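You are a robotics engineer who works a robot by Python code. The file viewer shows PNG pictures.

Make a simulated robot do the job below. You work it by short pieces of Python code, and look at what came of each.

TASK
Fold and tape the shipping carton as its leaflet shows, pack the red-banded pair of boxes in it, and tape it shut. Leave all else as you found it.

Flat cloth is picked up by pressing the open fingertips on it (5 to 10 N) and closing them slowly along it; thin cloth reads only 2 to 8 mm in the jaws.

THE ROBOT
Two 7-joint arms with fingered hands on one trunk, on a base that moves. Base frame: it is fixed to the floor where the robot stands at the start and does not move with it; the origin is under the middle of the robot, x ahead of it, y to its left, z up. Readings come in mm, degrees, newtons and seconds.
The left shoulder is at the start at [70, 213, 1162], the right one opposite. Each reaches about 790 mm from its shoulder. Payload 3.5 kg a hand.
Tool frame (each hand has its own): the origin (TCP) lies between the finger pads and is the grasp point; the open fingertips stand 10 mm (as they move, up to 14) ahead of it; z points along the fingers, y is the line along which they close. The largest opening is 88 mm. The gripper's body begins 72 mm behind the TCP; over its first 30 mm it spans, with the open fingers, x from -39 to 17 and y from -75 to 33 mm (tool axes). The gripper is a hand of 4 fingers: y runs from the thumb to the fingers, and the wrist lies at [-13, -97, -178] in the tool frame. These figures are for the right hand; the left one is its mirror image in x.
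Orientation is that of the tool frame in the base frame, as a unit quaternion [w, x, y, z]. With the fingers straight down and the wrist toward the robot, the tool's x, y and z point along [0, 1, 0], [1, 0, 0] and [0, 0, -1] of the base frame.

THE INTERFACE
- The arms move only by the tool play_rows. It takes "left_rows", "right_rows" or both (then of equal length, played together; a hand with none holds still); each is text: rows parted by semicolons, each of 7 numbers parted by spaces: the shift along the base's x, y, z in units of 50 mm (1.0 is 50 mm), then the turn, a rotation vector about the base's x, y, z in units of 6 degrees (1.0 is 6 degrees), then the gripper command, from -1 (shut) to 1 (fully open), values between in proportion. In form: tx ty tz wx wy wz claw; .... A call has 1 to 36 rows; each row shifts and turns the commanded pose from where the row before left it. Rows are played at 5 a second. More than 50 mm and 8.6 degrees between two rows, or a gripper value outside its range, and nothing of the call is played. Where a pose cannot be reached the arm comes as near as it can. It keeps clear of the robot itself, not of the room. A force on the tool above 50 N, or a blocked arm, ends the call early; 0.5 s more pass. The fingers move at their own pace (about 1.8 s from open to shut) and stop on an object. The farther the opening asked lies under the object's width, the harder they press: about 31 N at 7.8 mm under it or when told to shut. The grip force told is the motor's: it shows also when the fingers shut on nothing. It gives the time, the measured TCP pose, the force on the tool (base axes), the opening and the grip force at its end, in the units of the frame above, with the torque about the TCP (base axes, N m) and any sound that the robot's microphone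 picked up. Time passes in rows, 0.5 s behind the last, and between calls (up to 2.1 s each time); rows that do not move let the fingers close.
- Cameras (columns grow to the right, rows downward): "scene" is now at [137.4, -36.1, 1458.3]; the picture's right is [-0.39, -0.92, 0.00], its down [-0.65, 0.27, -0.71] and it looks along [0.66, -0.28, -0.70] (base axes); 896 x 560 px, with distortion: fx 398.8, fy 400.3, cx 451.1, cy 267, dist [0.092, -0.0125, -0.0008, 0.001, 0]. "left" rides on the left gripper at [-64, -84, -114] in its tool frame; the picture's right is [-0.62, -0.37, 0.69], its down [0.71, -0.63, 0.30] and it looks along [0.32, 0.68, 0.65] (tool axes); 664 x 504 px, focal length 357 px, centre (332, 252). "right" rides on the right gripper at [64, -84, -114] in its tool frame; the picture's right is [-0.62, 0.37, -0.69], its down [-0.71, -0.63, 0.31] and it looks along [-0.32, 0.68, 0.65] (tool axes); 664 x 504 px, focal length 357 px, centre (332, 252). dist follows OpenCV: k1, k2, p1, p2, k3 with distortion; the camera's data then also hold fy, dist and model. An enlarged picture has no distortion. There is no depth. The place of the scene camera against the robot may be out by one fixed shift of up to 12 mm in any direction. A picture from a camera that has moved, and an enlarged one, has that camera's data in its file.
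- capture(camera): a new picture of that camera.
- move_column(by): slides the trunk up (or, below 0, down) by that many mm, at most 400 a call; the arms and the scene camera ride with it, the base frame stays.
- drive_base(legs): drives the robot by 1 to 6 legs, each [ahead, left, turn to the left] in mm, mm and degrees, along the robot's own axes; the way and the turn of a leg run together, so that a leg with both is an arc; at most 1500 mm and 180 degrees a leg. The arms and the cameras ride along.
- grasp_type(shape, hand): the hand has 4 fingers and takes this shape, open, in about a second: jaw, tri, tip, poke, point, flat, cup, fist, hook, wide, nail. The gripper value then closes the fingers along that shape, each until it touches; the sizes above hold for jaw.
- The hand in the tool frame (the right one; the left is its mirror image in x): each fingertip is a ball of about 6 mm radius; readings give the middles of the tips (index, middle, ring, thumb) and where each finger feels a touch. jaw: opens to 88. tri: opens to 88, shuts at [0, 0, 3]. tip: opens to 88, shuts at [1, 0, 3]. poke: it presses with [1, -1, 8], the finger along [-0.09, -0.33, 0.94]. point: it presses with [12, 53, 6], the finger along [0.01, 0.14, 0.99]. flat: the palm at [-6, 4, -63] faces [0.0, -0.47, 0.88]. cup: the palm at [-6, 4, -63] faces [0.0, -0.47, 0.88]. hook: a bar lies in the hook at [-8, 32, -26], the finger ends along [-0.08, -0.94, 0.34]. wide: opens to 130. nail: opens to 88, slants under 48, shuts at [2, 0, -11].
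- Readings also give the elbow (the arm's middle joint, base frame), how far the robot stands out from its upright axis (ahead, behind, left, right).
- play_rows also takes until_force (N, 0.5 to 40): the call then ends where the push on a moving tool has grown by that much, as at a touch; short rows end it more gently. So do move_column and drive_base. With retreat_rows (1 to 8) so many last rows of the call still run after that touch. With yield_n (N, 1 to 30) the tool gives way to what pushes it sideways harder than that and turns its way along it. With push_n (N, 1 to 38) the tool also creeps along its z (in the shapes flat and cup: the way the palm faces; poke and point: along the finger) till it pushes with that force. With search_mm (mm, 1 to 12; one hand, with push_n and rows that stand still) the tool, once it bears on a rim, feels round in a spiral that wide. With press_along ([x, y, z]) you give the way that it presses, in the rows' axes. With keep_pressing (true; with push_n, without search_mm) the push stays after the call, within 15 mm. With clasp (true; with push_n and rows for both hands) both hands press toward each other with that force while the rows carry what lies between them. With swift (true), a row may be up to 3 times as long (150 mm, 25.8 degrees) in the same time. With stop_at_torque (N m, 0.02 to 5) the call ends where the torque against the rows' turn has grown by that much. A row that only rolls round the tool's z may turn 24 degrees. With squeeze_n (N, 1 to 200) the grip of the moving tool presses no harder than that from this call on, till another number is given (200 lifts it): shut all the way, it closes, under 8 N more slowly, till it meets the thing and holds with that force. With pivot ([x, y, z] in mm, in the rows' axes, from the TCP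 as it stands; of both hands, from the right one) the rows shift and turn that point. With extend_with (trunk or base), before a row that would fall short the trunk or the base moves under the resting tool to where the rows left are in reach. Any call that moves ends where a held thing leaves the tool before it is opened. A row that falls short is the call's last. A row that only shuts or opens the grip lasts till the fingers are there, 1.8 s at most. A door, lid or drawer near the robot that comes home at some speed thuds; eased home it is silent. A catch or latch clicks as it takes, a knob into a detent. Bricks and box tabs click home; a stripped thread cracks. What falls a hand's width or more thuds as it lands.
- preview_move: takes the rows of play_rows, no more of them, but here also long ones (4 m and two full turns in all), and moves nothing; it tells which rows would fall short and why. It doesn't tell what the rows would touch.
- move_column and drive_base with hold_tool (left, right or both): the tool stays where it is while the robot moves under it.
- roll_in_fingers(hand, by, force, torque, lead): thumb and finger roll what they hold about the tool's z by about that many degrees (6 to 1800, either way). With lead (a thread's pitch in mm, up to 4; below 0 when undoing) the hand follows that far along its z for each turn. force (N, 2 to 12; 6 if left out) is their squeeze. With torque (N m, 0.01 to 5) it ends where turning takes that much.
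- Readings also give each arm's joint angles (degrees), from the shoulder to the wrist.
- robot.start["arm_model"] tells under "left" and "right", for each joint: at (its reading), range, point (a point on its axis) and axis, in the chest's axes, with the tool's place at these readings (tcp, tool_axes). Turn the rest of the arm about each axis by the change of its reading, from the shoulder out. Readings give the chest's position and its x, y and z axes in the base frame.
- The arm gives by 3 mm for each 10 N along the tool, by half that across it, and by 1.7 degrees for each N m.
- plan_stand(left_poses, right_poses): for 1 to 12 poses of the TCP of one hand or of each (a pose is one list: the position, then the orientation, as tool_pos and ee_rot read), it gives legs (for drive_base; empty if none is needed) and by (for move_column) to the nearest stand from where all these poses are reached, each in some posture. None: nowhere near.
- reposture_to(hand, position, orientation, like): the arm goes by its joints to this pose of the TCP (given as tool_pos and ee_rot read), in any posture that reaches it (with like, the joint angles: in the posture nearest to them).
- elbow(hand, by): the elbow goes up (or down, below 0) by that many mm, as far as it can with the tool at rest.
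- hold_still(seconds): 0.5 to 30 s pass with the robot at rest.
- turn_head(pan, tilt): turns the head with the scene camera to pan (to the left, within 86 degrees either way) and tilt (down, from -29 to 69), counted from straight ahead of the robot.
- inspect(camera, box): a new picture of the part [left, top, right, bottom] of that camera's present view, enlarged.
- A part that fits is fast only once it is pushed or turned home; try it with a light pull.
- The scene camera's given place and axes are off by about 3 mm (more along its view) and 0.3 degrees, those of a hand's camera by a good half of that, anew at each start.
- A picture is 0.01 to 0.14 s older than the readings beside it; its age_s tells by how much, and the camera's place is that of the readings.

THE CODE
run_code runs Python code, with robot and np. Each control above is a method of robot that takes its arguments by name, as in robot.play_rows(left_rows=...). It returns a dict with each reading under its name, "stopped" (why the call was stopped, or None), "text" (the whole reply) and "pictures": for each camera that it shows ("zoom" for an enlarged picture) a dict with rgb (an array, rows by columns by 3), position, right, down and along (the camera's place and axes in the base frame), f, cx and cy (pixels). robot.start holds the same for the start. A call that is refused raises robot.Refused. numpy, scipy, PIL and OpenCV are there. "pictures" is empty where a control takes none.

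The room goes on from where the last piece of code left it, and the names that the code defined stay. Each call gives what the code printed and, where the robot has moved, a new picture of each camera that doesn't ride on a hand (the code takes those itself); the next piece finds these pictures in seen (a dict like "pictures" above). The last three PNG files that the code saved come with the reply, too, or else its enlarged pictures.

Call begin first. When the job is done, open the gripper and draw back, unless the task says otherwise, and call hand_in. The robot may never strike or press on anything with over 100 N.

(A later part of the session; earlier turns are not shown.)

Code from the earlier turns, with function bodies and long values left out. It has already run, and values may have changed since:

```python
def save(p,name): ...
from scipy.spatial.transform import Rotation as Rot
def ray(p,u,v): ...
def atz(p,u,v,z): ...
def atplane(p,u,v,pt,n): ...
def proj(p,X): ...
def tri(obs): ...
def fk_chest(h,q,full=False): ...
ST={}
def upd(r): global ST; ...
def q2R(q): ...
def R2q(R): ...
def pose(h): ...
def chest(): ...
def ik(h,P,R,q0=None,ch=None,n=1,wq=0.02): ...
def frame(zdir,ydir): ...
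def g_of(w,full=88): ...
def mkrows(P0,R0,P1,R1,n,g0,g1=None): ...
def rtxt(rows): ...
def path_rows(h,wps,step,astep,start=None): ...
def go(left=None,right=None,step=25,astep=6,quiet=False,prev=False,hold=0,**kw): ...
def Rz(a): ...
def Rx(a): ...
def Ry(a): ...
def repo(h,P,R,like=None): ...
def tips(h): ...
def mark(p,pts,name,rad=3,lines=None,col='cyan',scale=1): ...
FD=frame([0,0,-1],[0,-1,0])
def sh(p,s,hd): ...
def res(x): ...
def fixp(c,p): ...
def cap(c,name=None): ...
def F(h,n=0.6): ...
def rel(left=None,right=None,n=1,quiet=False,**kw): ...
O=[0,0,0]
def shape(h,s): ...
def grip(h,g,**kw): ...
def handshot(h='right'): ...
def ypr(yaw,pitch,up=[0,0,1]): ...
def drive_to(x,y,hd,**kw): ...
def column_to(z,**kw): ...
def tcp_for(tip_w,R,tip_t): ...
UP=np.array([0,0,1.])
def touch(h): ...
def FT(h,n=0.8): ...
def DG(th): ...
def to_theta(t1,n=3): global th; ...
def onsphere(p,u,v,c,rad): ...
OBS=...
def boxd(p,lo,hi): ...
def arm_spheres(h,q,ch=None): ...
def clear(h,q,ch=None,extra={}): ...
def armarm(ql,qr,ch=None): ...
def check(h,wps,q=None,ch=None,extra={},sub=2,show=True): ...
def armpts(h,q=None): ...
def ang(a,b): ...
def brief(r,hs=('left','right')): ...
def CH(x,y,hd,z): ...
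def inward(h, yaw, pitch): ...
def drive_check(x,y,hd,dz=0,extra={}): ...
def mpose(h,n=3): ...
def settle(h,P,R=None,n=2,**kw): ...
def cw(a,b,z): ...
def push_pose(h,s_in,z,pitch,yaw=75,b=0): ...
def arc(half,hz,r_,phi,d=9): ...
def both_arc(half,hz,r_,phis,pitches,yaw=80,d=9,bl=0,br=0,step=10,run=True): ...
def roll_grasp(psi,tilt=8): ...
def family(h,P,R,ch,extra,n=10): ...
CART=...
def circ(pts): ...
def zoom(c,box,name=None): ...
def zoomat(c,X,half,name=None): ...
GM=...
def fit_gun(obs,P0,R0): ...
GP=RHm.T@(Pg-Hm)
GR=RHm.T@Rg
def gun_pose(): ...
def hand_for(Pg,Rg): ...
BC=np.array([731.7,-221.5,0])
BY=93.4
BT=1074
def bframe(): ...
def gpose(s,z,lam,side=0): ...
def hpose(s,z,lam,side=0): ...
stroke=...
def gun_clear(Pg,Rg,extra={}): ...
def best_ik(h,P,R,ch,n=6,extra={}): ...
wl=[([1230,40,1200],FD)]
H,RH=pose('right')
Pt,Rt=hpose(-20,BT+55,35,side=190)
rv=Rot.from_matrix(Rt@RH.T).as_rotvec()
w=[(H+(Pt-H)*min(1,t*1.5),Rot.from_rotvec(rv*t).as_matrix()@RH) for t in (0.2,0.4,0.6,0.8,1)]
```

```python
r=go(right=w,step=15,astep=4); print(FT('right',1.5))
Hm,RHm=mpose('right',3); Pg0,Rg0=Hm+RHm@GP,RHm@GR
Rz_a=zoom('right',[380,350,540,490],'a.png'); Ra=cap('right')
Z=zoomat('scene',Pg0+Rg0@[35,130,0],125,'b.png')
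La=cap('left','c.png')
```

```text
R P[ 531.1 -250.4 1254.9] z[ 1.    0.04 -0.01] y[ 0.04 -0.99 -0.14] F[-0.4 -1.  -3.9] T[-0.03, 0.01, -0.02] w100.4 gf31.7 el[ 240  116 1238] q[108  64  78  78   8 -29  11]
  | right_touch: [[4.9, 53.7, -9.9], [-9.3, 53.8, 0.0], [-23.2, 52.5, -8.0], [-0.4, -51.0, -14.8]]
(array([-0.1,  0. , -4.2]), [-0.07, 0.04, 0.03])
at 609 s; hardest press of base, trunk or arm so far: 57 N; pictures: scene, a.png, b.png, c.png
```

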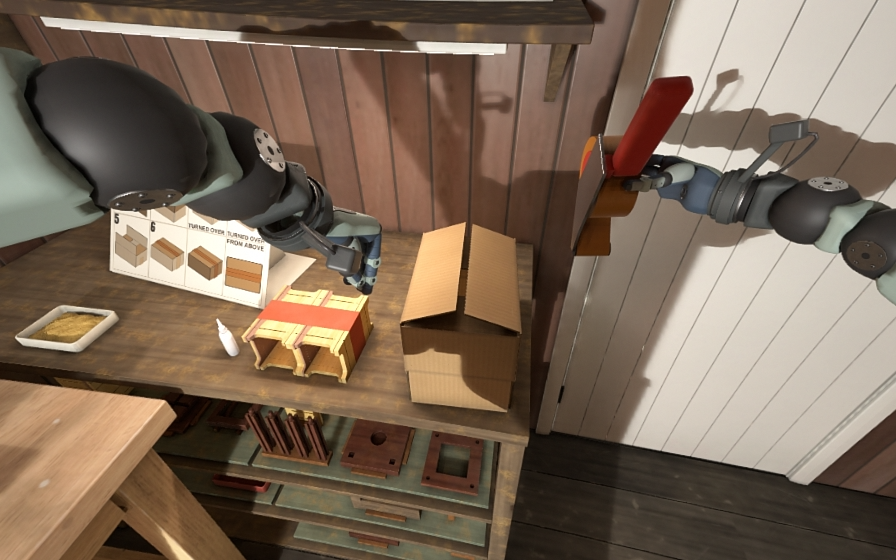

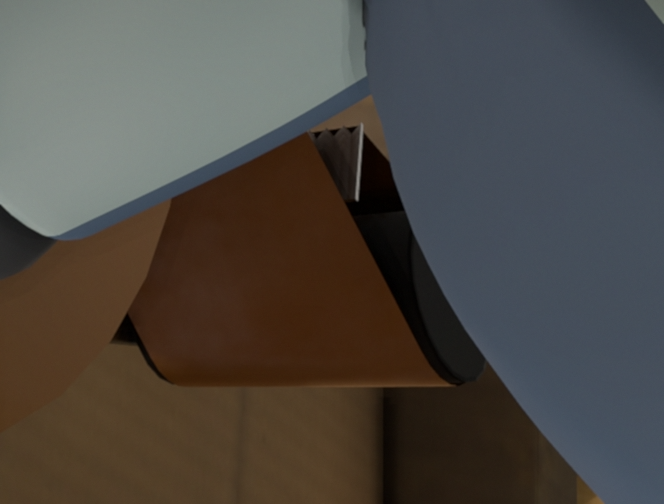

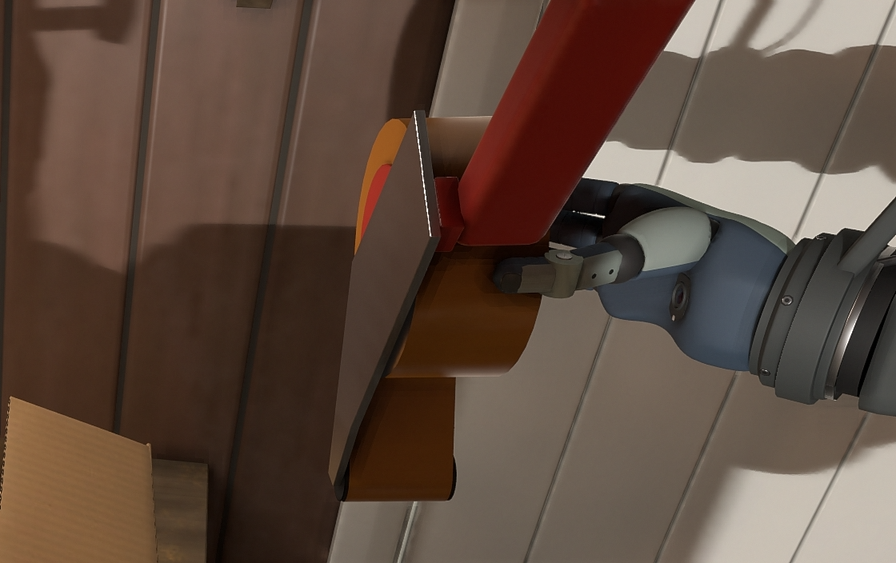

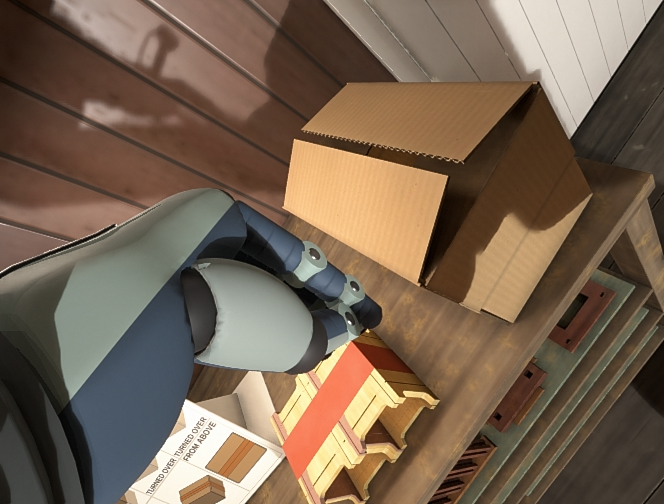

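```python
obs=[('btip',Rz_a,362,125),('broot',Rz_a,357,200),('pl1',Z,424,112),('pl2',Z,440,236)]
def gun_lines(Pg,Rg):
    L=[]
    def circle(c,r_,n,N=16):
        p=[Pg+Rg@np.array([c[0]+r_*np.cos(t),c[1]+r_*np.sin(t),n]) for t in np.linspace(0,2*np.pi,N+1)]; return list(zip(p[:-1],p[1:]))
    for n in (-24.5,24.5): L+=circle((0,0),12.5,n)+circle((67.5,103.5),54.5,n,24)
    X=lambda p: Pg+Rg@np.array(p,float)
    L+=[(X(GM['pl1']),X(GM['pl2'])),(X(GM['btip']),X(GM['broot'])),(X(GM['btip']),X((26.7,10,-25)))]
    return L
Pg,Rg=fit_gun(obs,Pg0,Rg0)
mark(Z,None,'a.png',lines=gun_lines(Pg,Rg)); mark(Ra,[Pg+Rg@np.array(GM['hub'])],'b.png',lines=gun_lines(Pg,Rg),scale=1.4)
```

```text
fit rms 0.16 dP [-1.2 -0.  -4.6] dR [1.5 0.9 3.7]
at 609 s; hardest press of base, trunk or arm so far: 57 N; pictures: a.png, b.png
```

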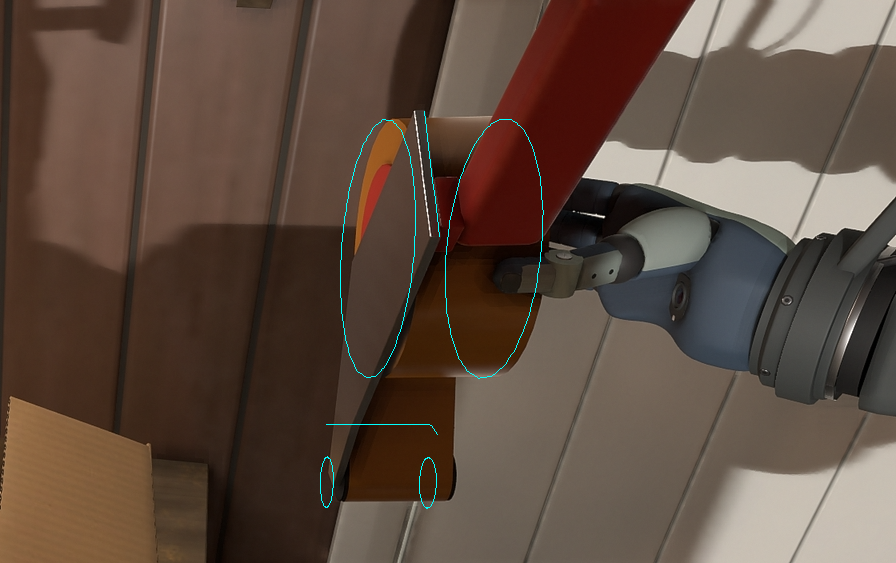

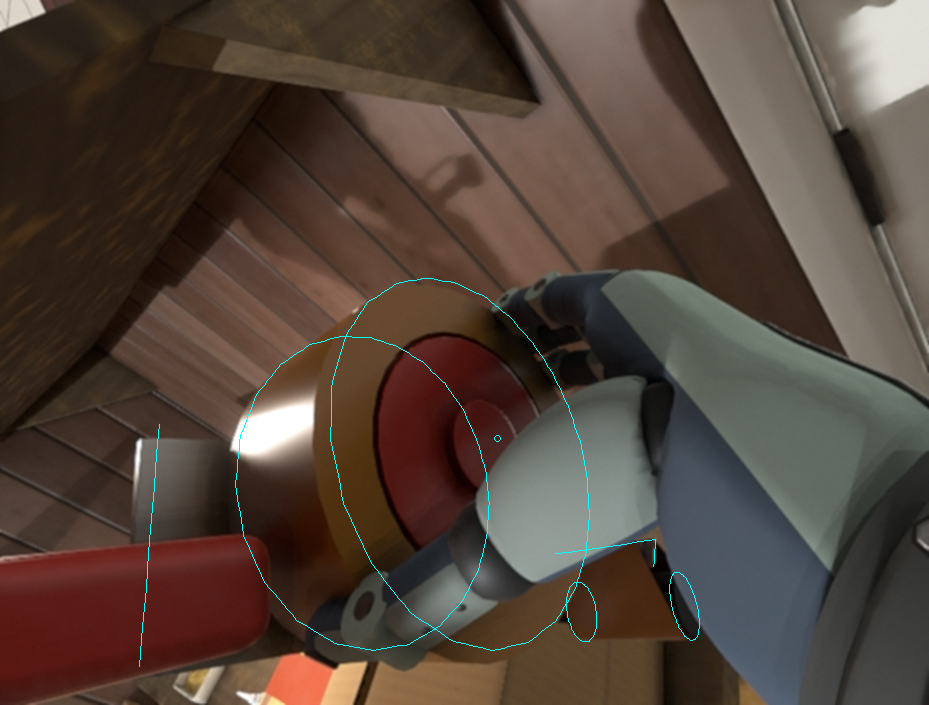

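```python
GM['roller2']=(0,0,-25.5)
obs=[('btip',Rz_a,362,125),('broot',Rz_a,357,200),('pl1',Z,424,112),('pl2',Z,440,236),('hub',Ra,348,315),('pl1',Ra,99.5,314),('roller',Z,449,476),('roller2',Z,341,477),('roller',Rz_a,447,298)]
Pg,Rg=fit_gun(obs,Pg0,Rg0)
mark(Z,None,'a.png',lines=gun_lines(Pg,Rg)); mark(Ra,[Pg+Rg@np.array(GM['hub'])],'b.png',lines=gun_lines(Pg,Rg),scale=1.4)
GP=RHm.T@(Pg-Hm); GR=RHm.T@Rg; print(GP)
```

```text
fit rms 0.88 dP [-7.2  1.9  0.3] dR [0.3 3.  3. ]
[-126.3   18.6    6.6]
at 609 s; hardest press of base, trunk or arm so far: 57 N; pictures: a.png, b.png
```

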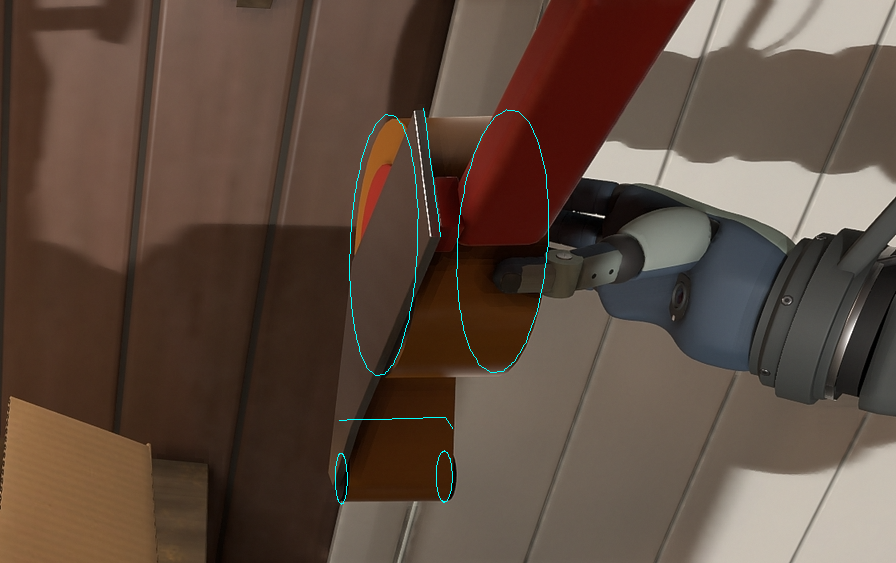

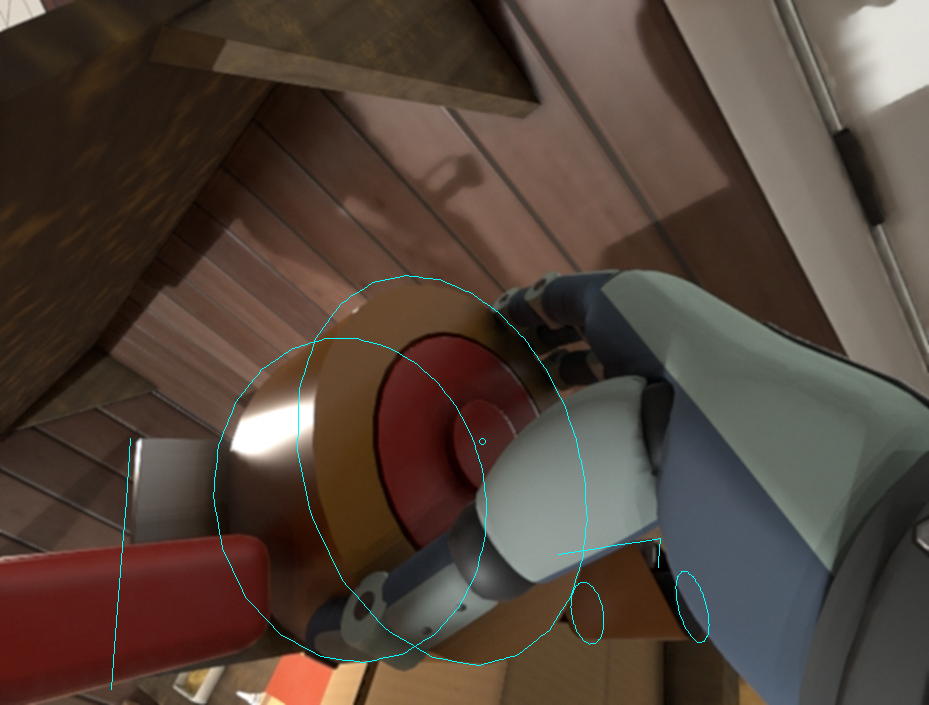

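```python
Pt,Rt=hpose(-160,BT-35,-12,side=190); wr=[(Pt+[10,185,0],Rt)]
RLH=Rz(BY-90)@inward('left',80,3)
wl=[([800,20,1170],RLH,0.55)]
check('right',wr,extra=CART); check('left',wl,extra=CART)
r=go(right=wr,step=15,astep=4); r=go(left=wl,squeeze_n=30)
print(drive_check(630,255,-76,0,CART),armarm(ST['left_joint angles'],ST['right_joint angles']))
Pg,Rg=gun_pose(); print(Pg,gun_clear(Pg+[-10,-185,0],Rg,CART))
```

```text
r [ 555. -299. 1128.] err 0 q [103  42  70  46  27 -49  35] el [ 334   53 1238] (140, 'palm', 'carton')
l [ 800.   20. 1170.] err 0 q [139  34  58 100  29 -49 -85] el [1048  281 1380] (153, 'palm', 'ridge')
R P[ 554.5 -300.2 1129.5] z[ 1.   -0.02 -0.02] y[-0.02 -0.58 -0.81] F[-0.4  0.4 -4.1] T[-0.05, 0.11, 0.03] w100.4 gf30.5 el[ 327   57 1240] q[103  43  70  49  27 -47  35]
  | right_touch: [[4.9, 53.1, -10.3], [-8.9, 53.6, 0.1], [-23.3, 52.3, -8.1], [-0.3, -50.3, -14.4]]
L P[ 801.5   19.7 1168.8] z[-0.05 -0.01 -1.  ] y[-0.97 -0.23  0.05] F[ 0.7 -0.2 -0.3] T[0.0, -0.01, 0.03] w67.8 gf0.0 el[1048  286 1381] q[140  35  57 101  28 -49 -84]
  | right_touch: [[5.2, 52.8, -9.3], [-8.2, 54.4, -0.8], [-23.0, 52.0, -8.0], [0.1, -51.7, -15.7]]
(47, 'wr', 'shelf', 'left') (310, 'upper', 'upper')
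[ 560.5 -207.6 1040.9] (10, 'brk1')
at 616 s; hardest press of base, trunk or arm so far: 57 N; pictures: scene
```

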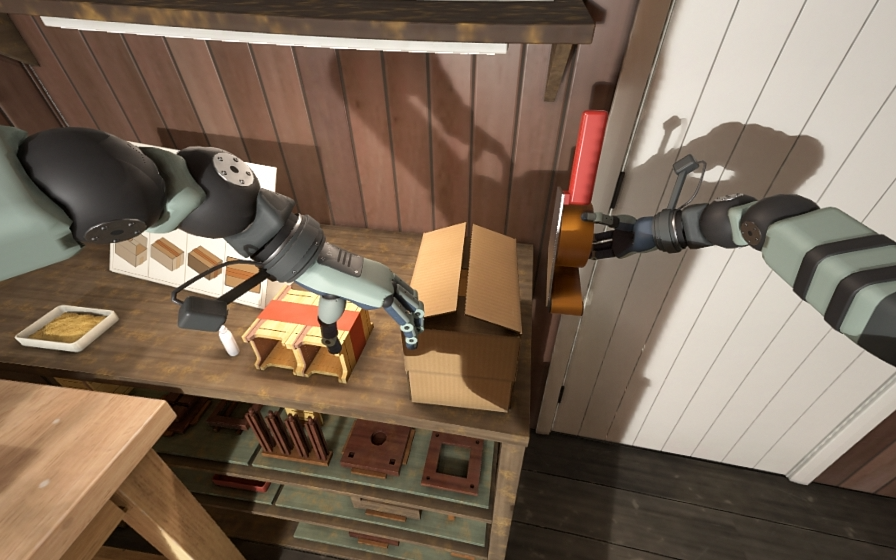

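```python
Pt,Rt=hpose(-165,980,-3,side=195); wr=[(Pt+[10,185,0],Rt)]
r=go(right=wr,step=15,astep=4,quiet=True)
Pg,Rg=gun_pose(); print(Pg,gun_clear(Pg+[-10,-185,0],Rg,CART),drive_check(630,255,-76,0,CART))
drive_to(630,255,-76); upd(robot.turn_head(pan=-3,tilt=42)); brief(ST)
```

```text
[ 557.1 -212.2  980.1] (57, 'brk1') (47, 'wr', 'shelf', 'left')
base [632.1, 256.8, -76.2] None chest [629.3, 252.7, 1196.6]
L P[ 792.1 -163.9 1169.7] z[-0.05 -0.01 -1.  ] y[-0.97 -0.24  0.05] F[ 0.   0.4 -0.7] T[0.0, -0.01, -0.01] w67.8 gf0.1 el[1040  103 1380] q[140  35  57 101  28 -49 -84]
R P[ 541.5 -472.6 1079.3] z[ 1.   -0.01 -0.01] y[-0.01 -0.7  -0.72] F[ 0.4  0.7 -4.6] T[-0.08, 0.07, 0.04] w100.4 gf31.3 el[ 286 -115 1207] q[ 95  50  74  60  17 -38  30]
  | right_touch: [[4.8, 52.5, -10.8], [-8.9, 54.2, 0.1], [-22.8, 52.3, -6.8], [-0.1, -50.5, -15.2]]
at 620 s; hardest press of base, trunk or arm so far: 57 N; pictures: scene
```

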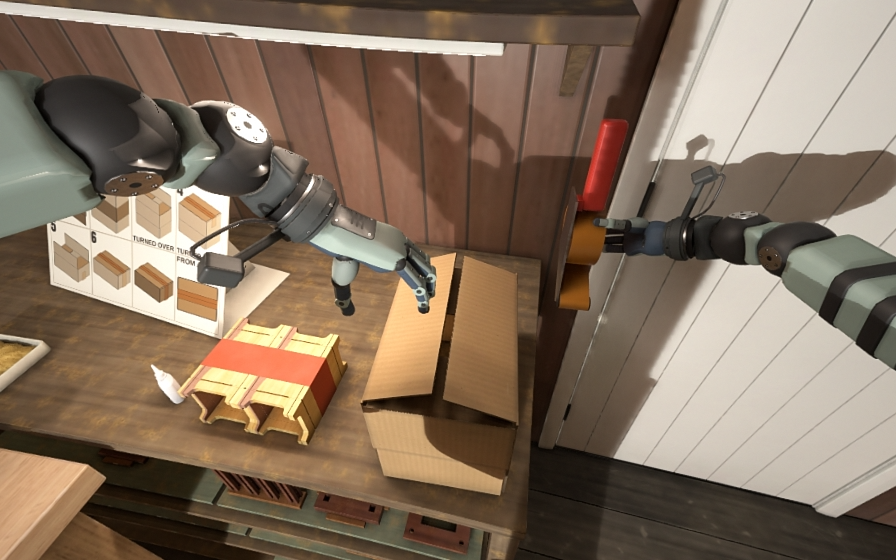

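```python
m,n=bframe()
RLH=Rz(BY-90)@inward('left',85,2.5)
PL=BC+m*42+UP*1125
check('left',[(PL,RLH),(PL-UP*42,RLH)])
r=go(left=(PL,RLH),step=15,quiet=True); settle('left',PL,RLH)
r=rel(left=([0,0,-32],O),n=8,quiet=True); print(FT('left'))
for i in range(8):
    r=rel(left=[([0,0,-2.5],O,None,1),(O,O,None,3)],quiet=True); print(r['left_tool_pos'],r['left_mean force'],r['left_wrist_torque'],touch('left'))
    if r['left_mean force'][2]>14: break
S=cap('scene'); Z=zoom('scene',[350,240,550,440],'a.png'); La=cap('left','b.png')
```

```text
l [ 729. -180. 1125.] err 0 q [131  25  59  98  23 -43 -84] el [1003   50 1369] (52, 'wr', 'light')
l [ 729. -180. 1083.] err 0 q [127  25  57 100  22 -38 -86] el [1006   38 1353] (71, 'fore', 'shelf')
(array([-0.9, -0.4,  4.2]), [0.01, -0.03, 0.0])
[729.5, -178.2, 1092.6] [-0.44, -0.42, 4.78] [0.03, 0.0, -0.02] left_touch: [-, [10.4, 41.3, 9.7], -, [-1.0, -41.4, 7.8]]
[729.3, -179.3, 1091.1] [0.43, -0.37, 5.69] [-0.03, -0.07, 0.0] left_touch: [-, [9.5, 41.5, 10.0], -, [-1.7, -44.6, 7.7]]
[728.1, -180.2, 1087.2] [0.37, -0.55, 6.98] [0.0, -0.05, 0.03] left_touch: [-, [8.5, 40.2, 9.8], -, [-3.2, -46.2, 9.2]]
[728.1, -179.4, 1085.3] [0.83, -0.03, 7.26] [-0.01, -0.06, 0.03] left_touch: [-, [8.1, 40.2, 10.0], -, [-2.9, -46.4, 8.3]]
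[728.5, -179.7, 1084.1] [1.43, 0.99, 11.23] [0.07, -0.26, 0.0] left_touch: [[-8.2, 39.4, 9.8], [5.2, 38.2, 10.1], -, [-3.8, -40.4, 8.9]]
[727.0, -180.2, 1084.0] [-0.38, -0.12, 13.24] [0.03, -0.3, -0.02] left_touch: [-, [6.4, 38.3, 10.1], -, [-2.3, -43.6, 8.9]]
[727.3, -180.4, 1084.5] [-0.41, -0.15, 18.17] [0.12, -0.47, 0.03] left_touch: [-, [7.4, 37.7, 9.9], -, [-2.7, -46.0, 8.8]]
at 633 s; hardest press of base, trunk or arm so far: 57 N; pictures: scene, a.png, b.png
```

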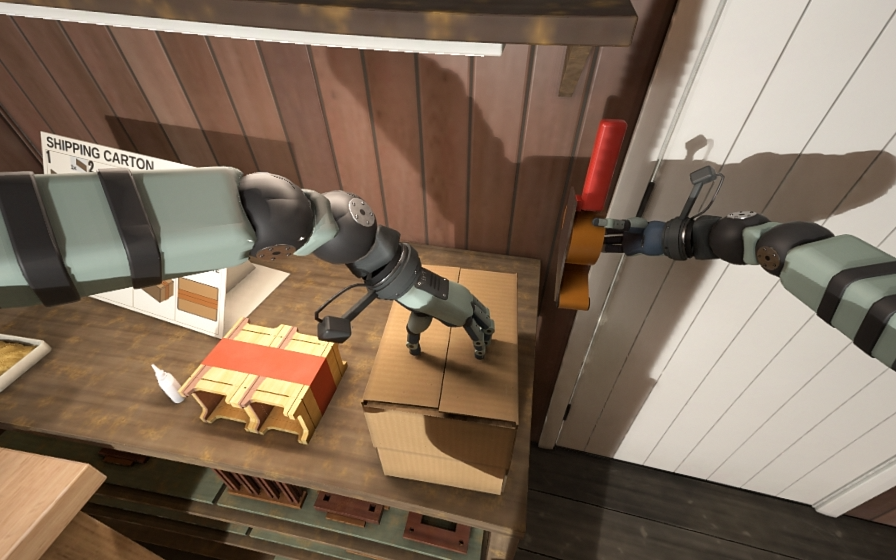

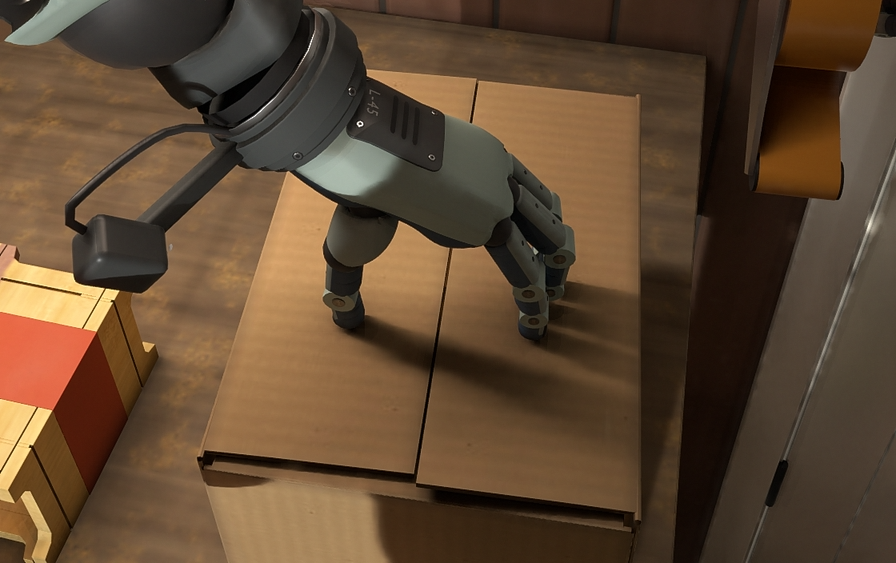

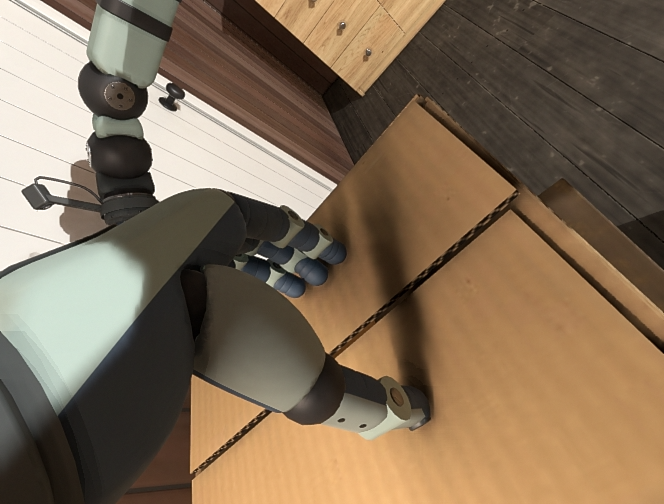

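```python
r=rel(left=[([0,0,0.7],m*2.0,None,2),(O,O,None,3)],quiet=True); print(r['left_mean force'],r['left_wrist_torque'],touch('left'))
sf=atz(Z,476,80,1074); sn=atz(Z,416,479,1074); print(sf,sn,ang(sn,sf),atz(Z,639,95,1074),atz(Z,636,518,1074),atz(Z,204,452,1074))
BC=(sf+sn)/2; BC[2]=0; BY=ang(sn,sf)[0]; m,n=bframe(); print(BC,BY)
w=[hpose(-165,980,-3,side=100),hpose(-160,980,-3,side=0),hpose(-150,BT-62,-8)]
check('right',w,extra={'carton':CART['carton']})
for P,R in w: print(gun_clear(P+R@GP,R@GR,CART))
r=go(right=w,step=15,astep=4); settle('right',*w[-1]); print(FT('right',1.5))
Ra=cap('right','a.png'); Z=zoomat('scene',gun_pose()[0]+[0,0,60],90,'b.png')
```

```text
[-0.03, 0.3, 18.35] [0.13, -0.63, 0.04] left_touch: [-, [7.8, 38.9, 9.4], -, [-2.7, -47.6, 7.9]]
[ 738.9 -338.9 1074. ] [ 723.  -104.4 1074. ] (93.9, 235.0) [ 650.8 -343.  1074. ] [ 636.9 -104.1 1074. ] [ 809.  -100.3 1074. ]
[ 730.9 -221.6    0. ] 93.9
r [ 636. -470. 1082.] err 0 q [ 93  41  76  61  16 -28  34] el [ 330 -136 1204] (92, 'cam', 'brk2')
r [ 735. -458. 1082.] err 0 q [ 92  30  78  60  16 -18  38] el [ 385 -151 1202] (40, 'wr2', 'carton')
r [ 735. -457. 1107.] err 0 q [ 96  29  78  58  23 -22  42] el [ 390 -151 1221] (50, 'wr2', 'carton')
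(58, 'brk1')
(53, 'carton')
(51, 'ridge')
R P[ 737.3 -454.6 1107.4] z[ 1.   -0.01 -0.01] y[-0.01 -0.63 -0.77] F[-0.1  0.8 -4.5] T[-0.02, 0.07, 0.03] w100.3 gf31.2 el[ 385 -152 1224] q[ 98  29  77  60  22 -22  44]
  | left_touch: [-, [8.1, 39.3, 10.3], -, [-3.4, -47.4, 8.4]]
  | right_touch: [[4.1, 53.3, -9.0], [-9.4, 53.7, -0.5], [-23.1, 51.7, -8.3], [-1.0, -51.1, -15.5]]
(array([-0.1, -0.1, -4.1]), [-0.03, 0.06, -0.02])
at 642 s; hardest press of base, trunk or arm so far: 57 N; pictures: scene, a.png, b.png
```

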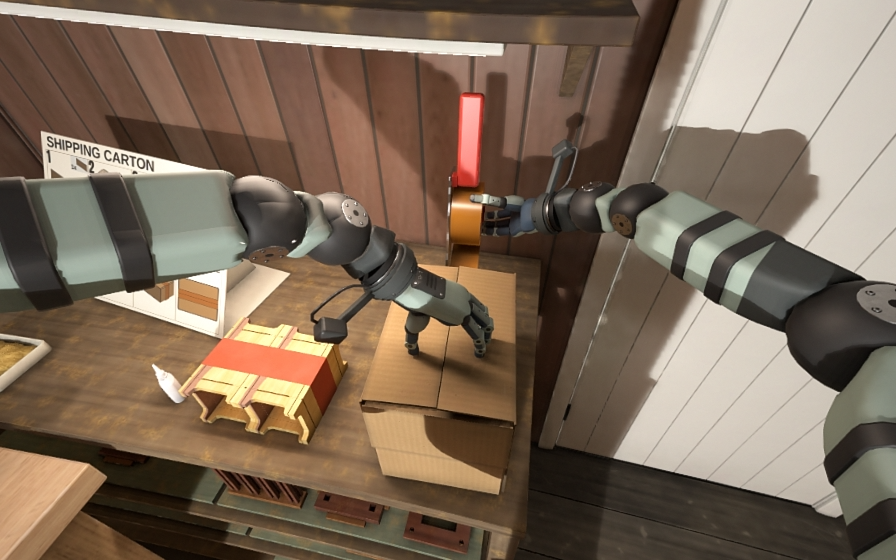

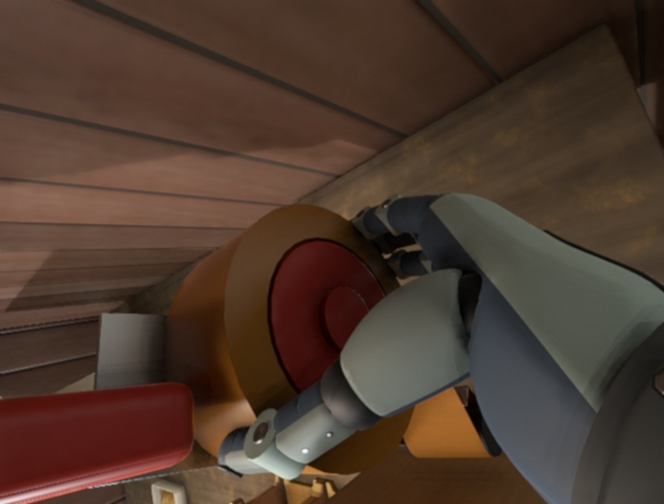

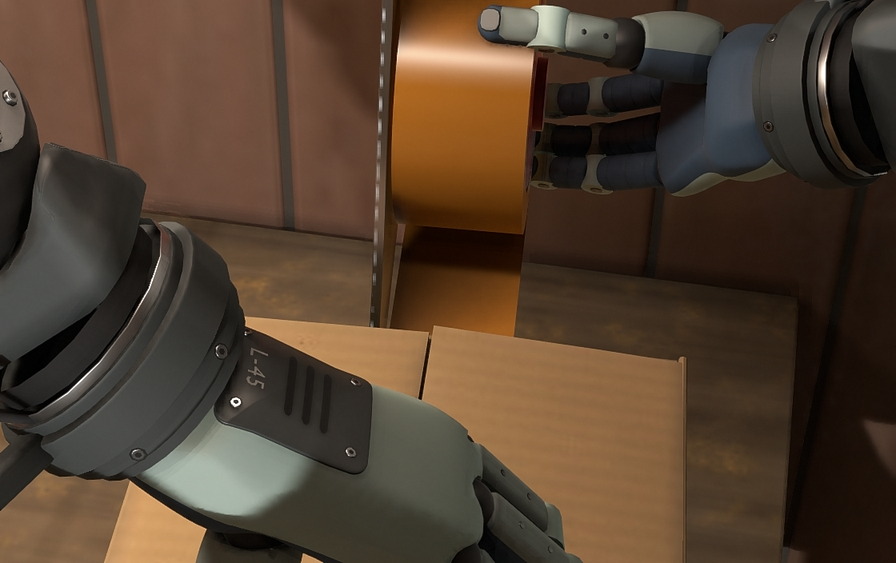

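```python
r=rel(left=[([0,0,-0.3],-m*4.5,None,3),(O,O,None,3)],quiet=True); print(r['left_mean force'],r['left_wrist_torque'],touch('left'))
Hm,RHm=mpose('right',3); Pg,Rg=Hm+RHm@GP,RHm@GR; print('roller s,side,z',(Pg-BC)@m,(Pg-BC)@n,Pg[2],'axis',Rg[:,2]@m,Rg[:,2]@UP)
Z=zoomat('scene',gun_pose()[0]+[0,0,80],90)
mark(Z,None,'b.png',lines=gun_lines(Pg,Rg)+[(BC+UP*1074-m*123,BC+UP*1074),(BC+UP*1074-m*123,BC+UP*1000-m*123)])
Rz_a=zoom('right',[380,350,540,500]); mark(Rz_a,None,'a.png',lines=gun_lines(Pg,Rg))
```

```text
[-0.04, 0.57, 14.57] [0.06, -0.17, 0.07] left_touch: [[-9.0, 43.1, 9.3], [6.0, 39.1, 8.6], -, [-3.8, -46.2, 9.0]]
roller s,side,z -150.98736805896206 0.8554798006606504 1010.5736804995012 axis -0.001943000462588452 0.00018795383744687742
at 645 s; hardest press of base, trunk or arm so far: 57 N; pictures: scene, b.png, a.png
```

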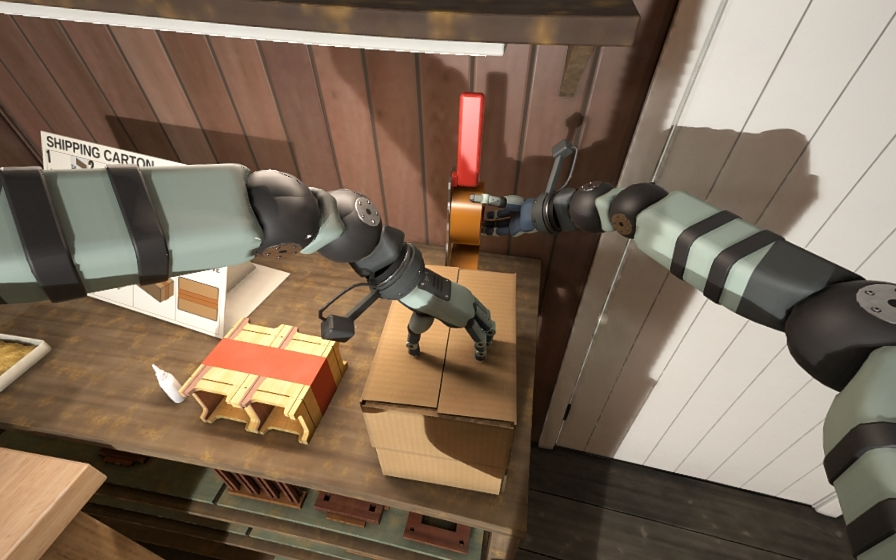

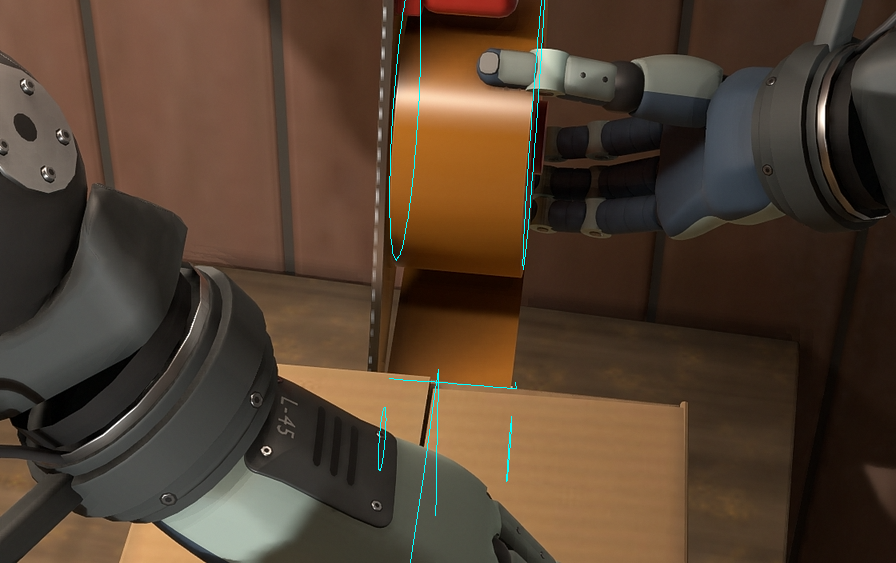

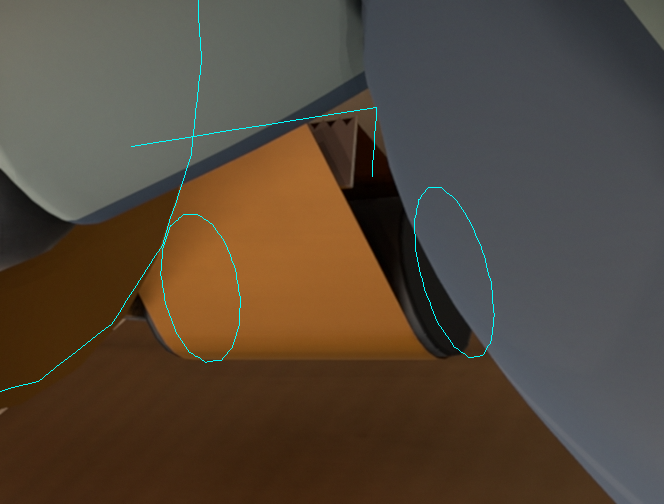

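```python
rel(left=[([0,0,-1.0],O,None,1)],quiet=True)
WG=np.array([0,0,-4.15])
def gstat(tag=''):
    r=ST; m,n=bframe(); f=np.array(r.get('right_mean force',r['right_contact_force']))-WG; Pg,Rg=gun_pose()
    lam=np.degrees(np.arctan2(Rg[:,1]@m,Rg[:,1]@UP)); fl=np.array(r.get('left_mean force',r['left_contact_force']))
    print('%s s%.1f n%.1f z%.1f lam%.1f | F m%.1f n%.1f z%.1f Tn%.2f | L m%.1f n%.1f z%.1f | w%.1f'%(tag,(Pg-BC)@m,(Pg-BC)@n,Pg[2],lam,f@m,f@n,f[2],np.array(r['right_wrist_torque'])@n,fl@m,fl@n,fl[2],r['right_width']), [l for l in r['text'].split('\n') if 'sound' in l or 'heard' in l or 'leant' in l] or '')
    return np.array([f@m,f@n,f[2]])
def gmove(ds=0,dz=0,dlam=0,dn=0,k=None,hold=3,tag='',**kw):
    """move the roller's middle by ds (toward the robot), dz, dn and lean the gun by dlam about it"""
    m,n=bframe(); d=m*ds+UP*dz+n*dn; P,R=pose('right'); piv=R@GP
    if k is None: k=max(1,int(np.ceil(max(np.linalg.norm(d)/3,abs(dlam)/2))))
    rv=np.cross(UP,m)*dlam
    r=rel(right=[(d,rv,None,k)]+([(O,O,None,hold)] if hold else []),quiet=True,pivot=[float(v) for v in piv],**kw)
    return gstat(tag)
f=gmove(ds=9)
for i in range(10):
    f=gmove(ds=2)
    if f[0]<-4.5: break
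Rz_a=zoom('right',[380,350,540,500],'a.png')
```

```text
s-141.5 n0.8 z1010.5 lam-8.0 | F m0.2 n0.3 z-0.2 Tn0.05 | L m0.5 n0.2 z14.4 | w100.3 
 s-139.3 n1.2 z1010.5 lam-8.0 | F m0.1 n-0.4 z0.2 Tn0.06 | L m1.0 n0.6 z14.8 | w100.3 
 s-139.0 n2.1 z1011.2 lam-8.0 | F m0.1 n0.2 z0.3 Tn0.03 | L m0.7 n0.4 z14.7 | w100.3 
 s-136.5 n1.8 z1009.9 lam-8.0 | F m0.1 n-0.1 z0.3 Tn0.06 | L m0.5 n0.2 z14.9 | w100.3 
 s-133.9 n0.3 z1010.4 lam-8.0 | F m-0.6 n0.0 z-0.1 Tn0.14 | L m1.0 n0.3 z15.1 | w100.4 
 s-134.3 n0.6 z1010.1 lam-7.7 | F m-2.4 n0.4 z-0.0 Tn0.26 | L m1.2 n0.1 z15.5 | w100.4 
 s-132.6 n0.7 z1009.3 lam-7.4 | F m-3.9 n0.4 z0.2 Tn0.39 | L m1.6 n0.1 z15.5 | w100.4 
 s-133.5 n0.2 z1010.5 lam-7.2 | F m-5.2 n0.2 z0.8 Tn0.54 | L m1.6 n-0.2 z15.6 | w100.4
at 653 s; hardest press of base, trunk or arm so far: 57 N; pictures: scene, a.png
```

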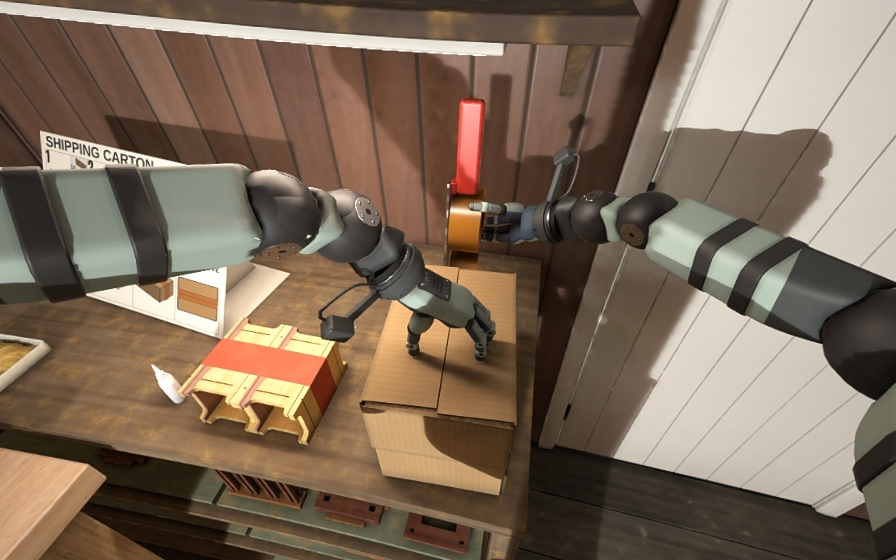

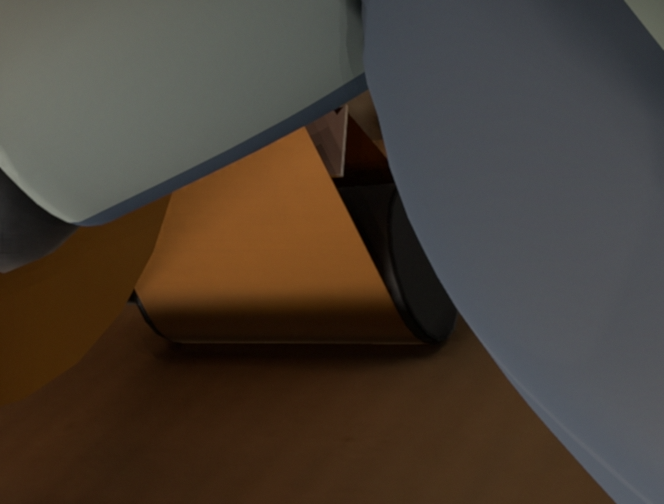

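```python
for i in range(4): f=gmove(dz=4)
print(ST['text'][-400:])
Rz_a=zoom('right',[380,350,540,500],'a.png')
```

```text
s-132.2 n1.7 z1012.9 lam-7.1 | F m-4.5 n0.1 z-0.7 Tn0.60 | L m1.6 n0.2 z15.1 | w100.4 
 s-133.4 n2.6 z1016.5 lam-7.0 | F m-5.2 n-0.0 z-0.2 Tn0.64 | L m1.6 n0.1 z15.2 | w100.4 
 s-131.7 n2.8 z1020.3 lam-7.0 | F m-5.2 n-0.1 z-0.5 Tn0.59 | L m1.4 n-0.1 z15.0 | w100.4 ['heard: rip']
 s-131.2 n1.3 z1025.0 lam-7.2 | F m-5.5 n0.1 z-0.5 Tn0.60 | L m1.6 n-0.1 z15.4 | w100.4 
llow a turn about the tool's z of: [40.0, -100.0]
trunk travel left (down, up): [-759.0, 81.0]
robot x, y, heading: [632.1, 256.8, -76.2]
stands out: [750.0, 265.0, 376.0, 425.0]
chest position: [629.6, 253.9, 1195.4]
chest axes: [[0.236, -0.9717, -0.0038], [0.9717, 0.236, 0.0007], [0.0002, -0.0038, 1.0]]
head pan, tilt: [-3.1, 41.9]
hardest press of base, trunk or arm so far: 57 N
stops so far: 1
at 657 s; hardest press of base, trunk or arm so far: 57 N; pictures: scene, a.png
```

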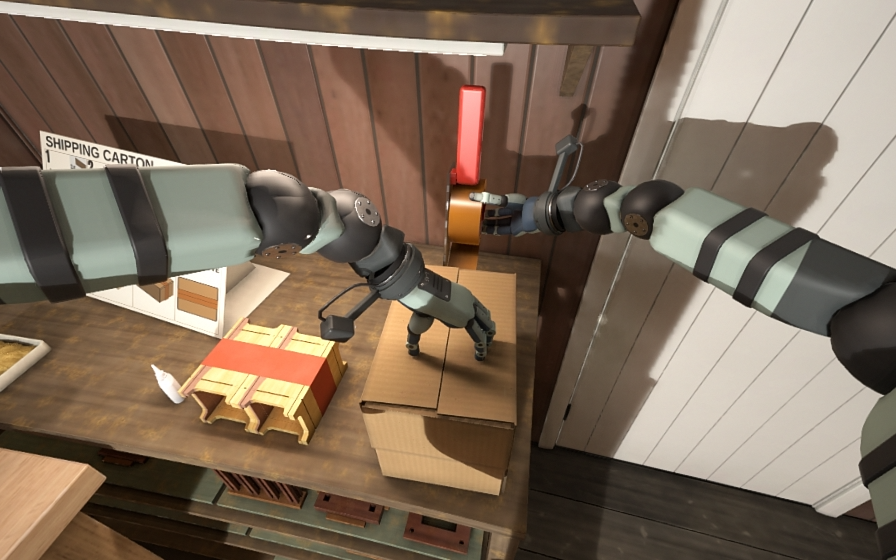

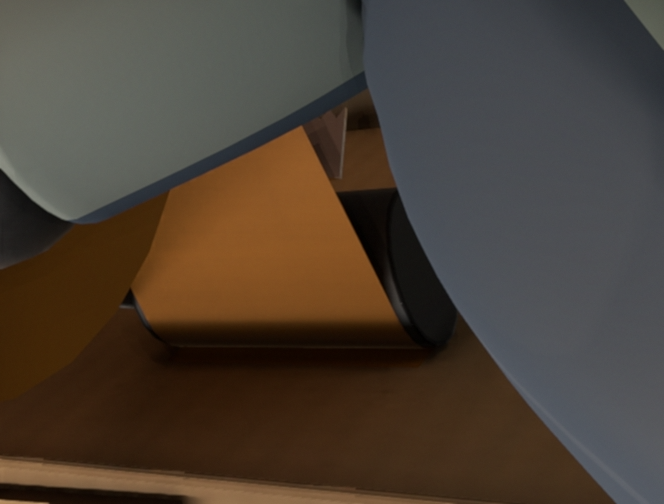

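```python
for i in range(4):
    f=gmove(dz=9,ds=float(np.clip((f[0]+5.5)*0.6,-1.5,1.5)),dlam=1.0)
Rz_a=zoom('right',[380,330,560,504],'a.png')
Z=zoomat('scene',gun_pose()[0]+[0,0,20],60,'b.png')
```

```text
s-131.9 n1.7 z1034.5 lam-6.1 | F m-5.2 n0.4 z-0.4 Tn0.63 | L m1.8 n-0.1 z15.5 | w100.4 
 s-132.1 n2.8 z1042.6 lam-5.2 | F m-5.5 n0.4 z-0.3 Tn0.61 | L m1.7 n0.1 z15.1 | w100.4 ['heard: rip']
 s-132.0 n2.0 z1050.5 lam-4.1 | F m-5.3 n0.2 z-0.4 Tn0.56 | L m1.5 n0.2 z15.1 | w100.4 
 s-133.0 n1.1 z1061.4 lam-3.0 | F m-4.9 n-0.1 z-0.4 Tn0.63 | L m1.4 n0.0 z15.0 | w100.4 ['heard: rip']
at 663 s; hardest press of base, trunk or arm so far: 57 N; pictures: scene, a.png, b.png
```

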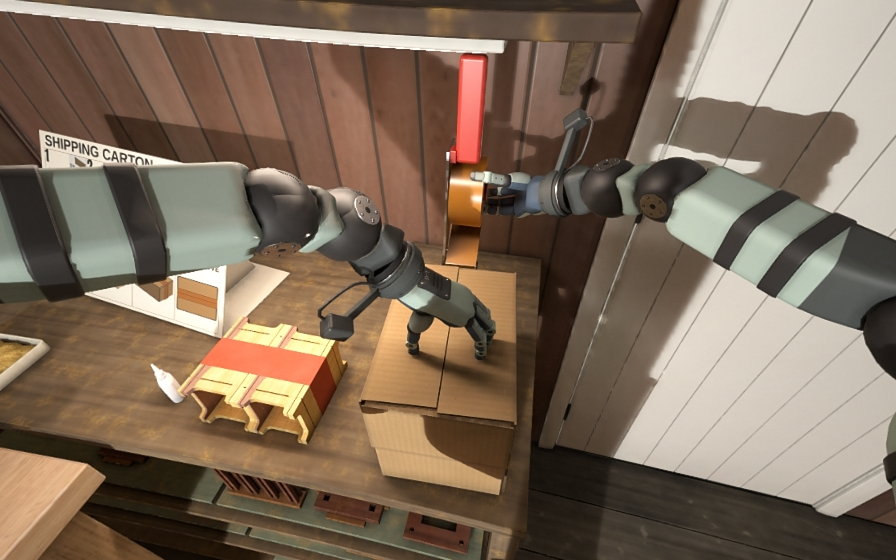

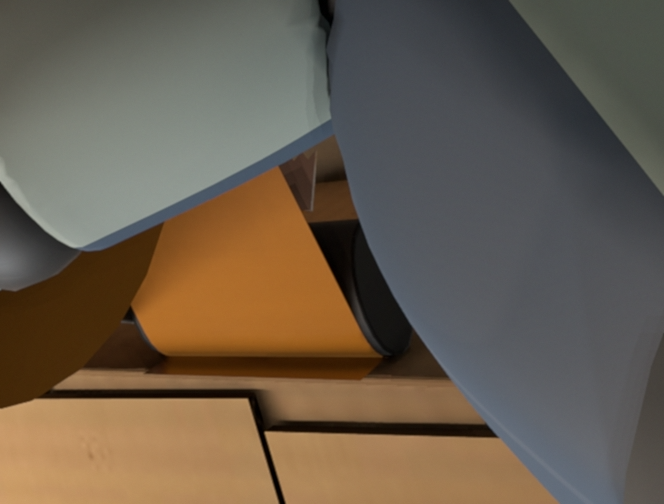

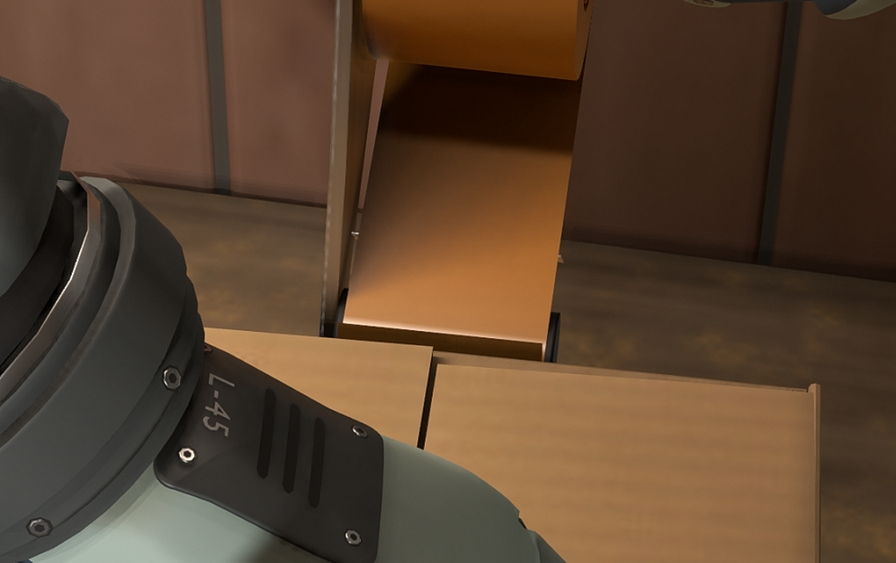

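```python
def follow(f,step,target=5.5,dlam=0,dn=0,gain=0.5,nrm=None,pull=0.7):
    F2=np.array([f[0],f[2]]); nn=F2/np.linalg.norm(F2) if nrm is None else np.array(nrm,float)
    t=np.array([nn[1],-nn[0]])
    if nrm is None:
        F2=F2+pull*t; nn=F2/np.linalg.norm(F2); t=np.array([nn[1],-nn[0]])
    d=t*step+nn*float(np.clip((F2@nn-target)*gain,-2,2))
    return gmove(ds=d[0],dz=d[1],dlam=dlam,dn=dn),np.degrees(np.arctan2(-nn[0],nn[1]))
for i in range(14):
    f,a=follow(f,3.5,dlam=1.2,dn=-0.15)
    if np.linalg.norm(f)<1.5 or np.linalg.norm(f)>12: print('check'); break
    if (gun_pose()[0]-BC)@m>-108: break
Rz_a=zoom('right',[380,330,560,504],'a.png')
Z=zoomat('scene',gun_pose()[0]+[0,0,20],60,'b.png')
```

```text
s-131.2 n0.9 z1063.5 lam-1.9 | F m-5.6 n0.4 z-0.2 Tn0.63 | L m1.3 n-0.3 z15.1 | w100.4 
 s-131.9 n1.1 z1065.8 lam-1.1 | F m-5.3 n0.1 z-0.5 Tn0.62 | L m1.5 n0.4 z15.0 | w100.4 
 s-130.6 n2.2 z1070.8 lam0.4 | F m-5.4 n0.2 z-0.1 Tn0.60 | L m1.6 n0.0 z15.3 | w100.4 
 s-130.3 n0.3 z1076.7 lam1.2 | F m-4.0 n0.3 z2.3 Tn0.30 | L m0.5 n-0.2 z15.1 | w100.4 ['heard: rip']
 s-126.9 n1.4 z1079.5 lam2.8 | F m-4.9 n0.7 z3.7 Tn0.33 | L m1.3 n0.2 z15.1 | w100.2 
 s-125.6 n0.1 z1082.0 lam3.8 | F m-4.9 n0.3 z2.3 Tn0.46 | L m1.2 n-0.4 z14.9 | w100.3 
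 s-119.5 n-0.0 z1085.0 lam4.2 | F m-0.7 n-0.1 z2.2 Tn-0.07 | L m-0.1 n0.1 z14.3 | w100.3 
 s-116.7 n-1.1 z1084.9 lam5.2 | F m-0.9 n0.1 z5.0 Tn-0.14 | L m0.5 n0.7 z14.2 | w100.3 
 s-112.0 n-1.3 z1084.4 lam6.0 | F m-0.2 n0.2 z5.7 Tn-0.37 | L m-0.1 n0.6 z14.2 | w100.2 
 s-107.6 n0.5 z1084.8 lam7.3 | F m-1.1 n-0.0 z6.8 Tn-0.25 | L m0.1 n0.1 z14.4 | w100.2
at 675 s; hardest press of base, trunk or arm so far: 57 N; pictures: scene, a.png, b.png
```

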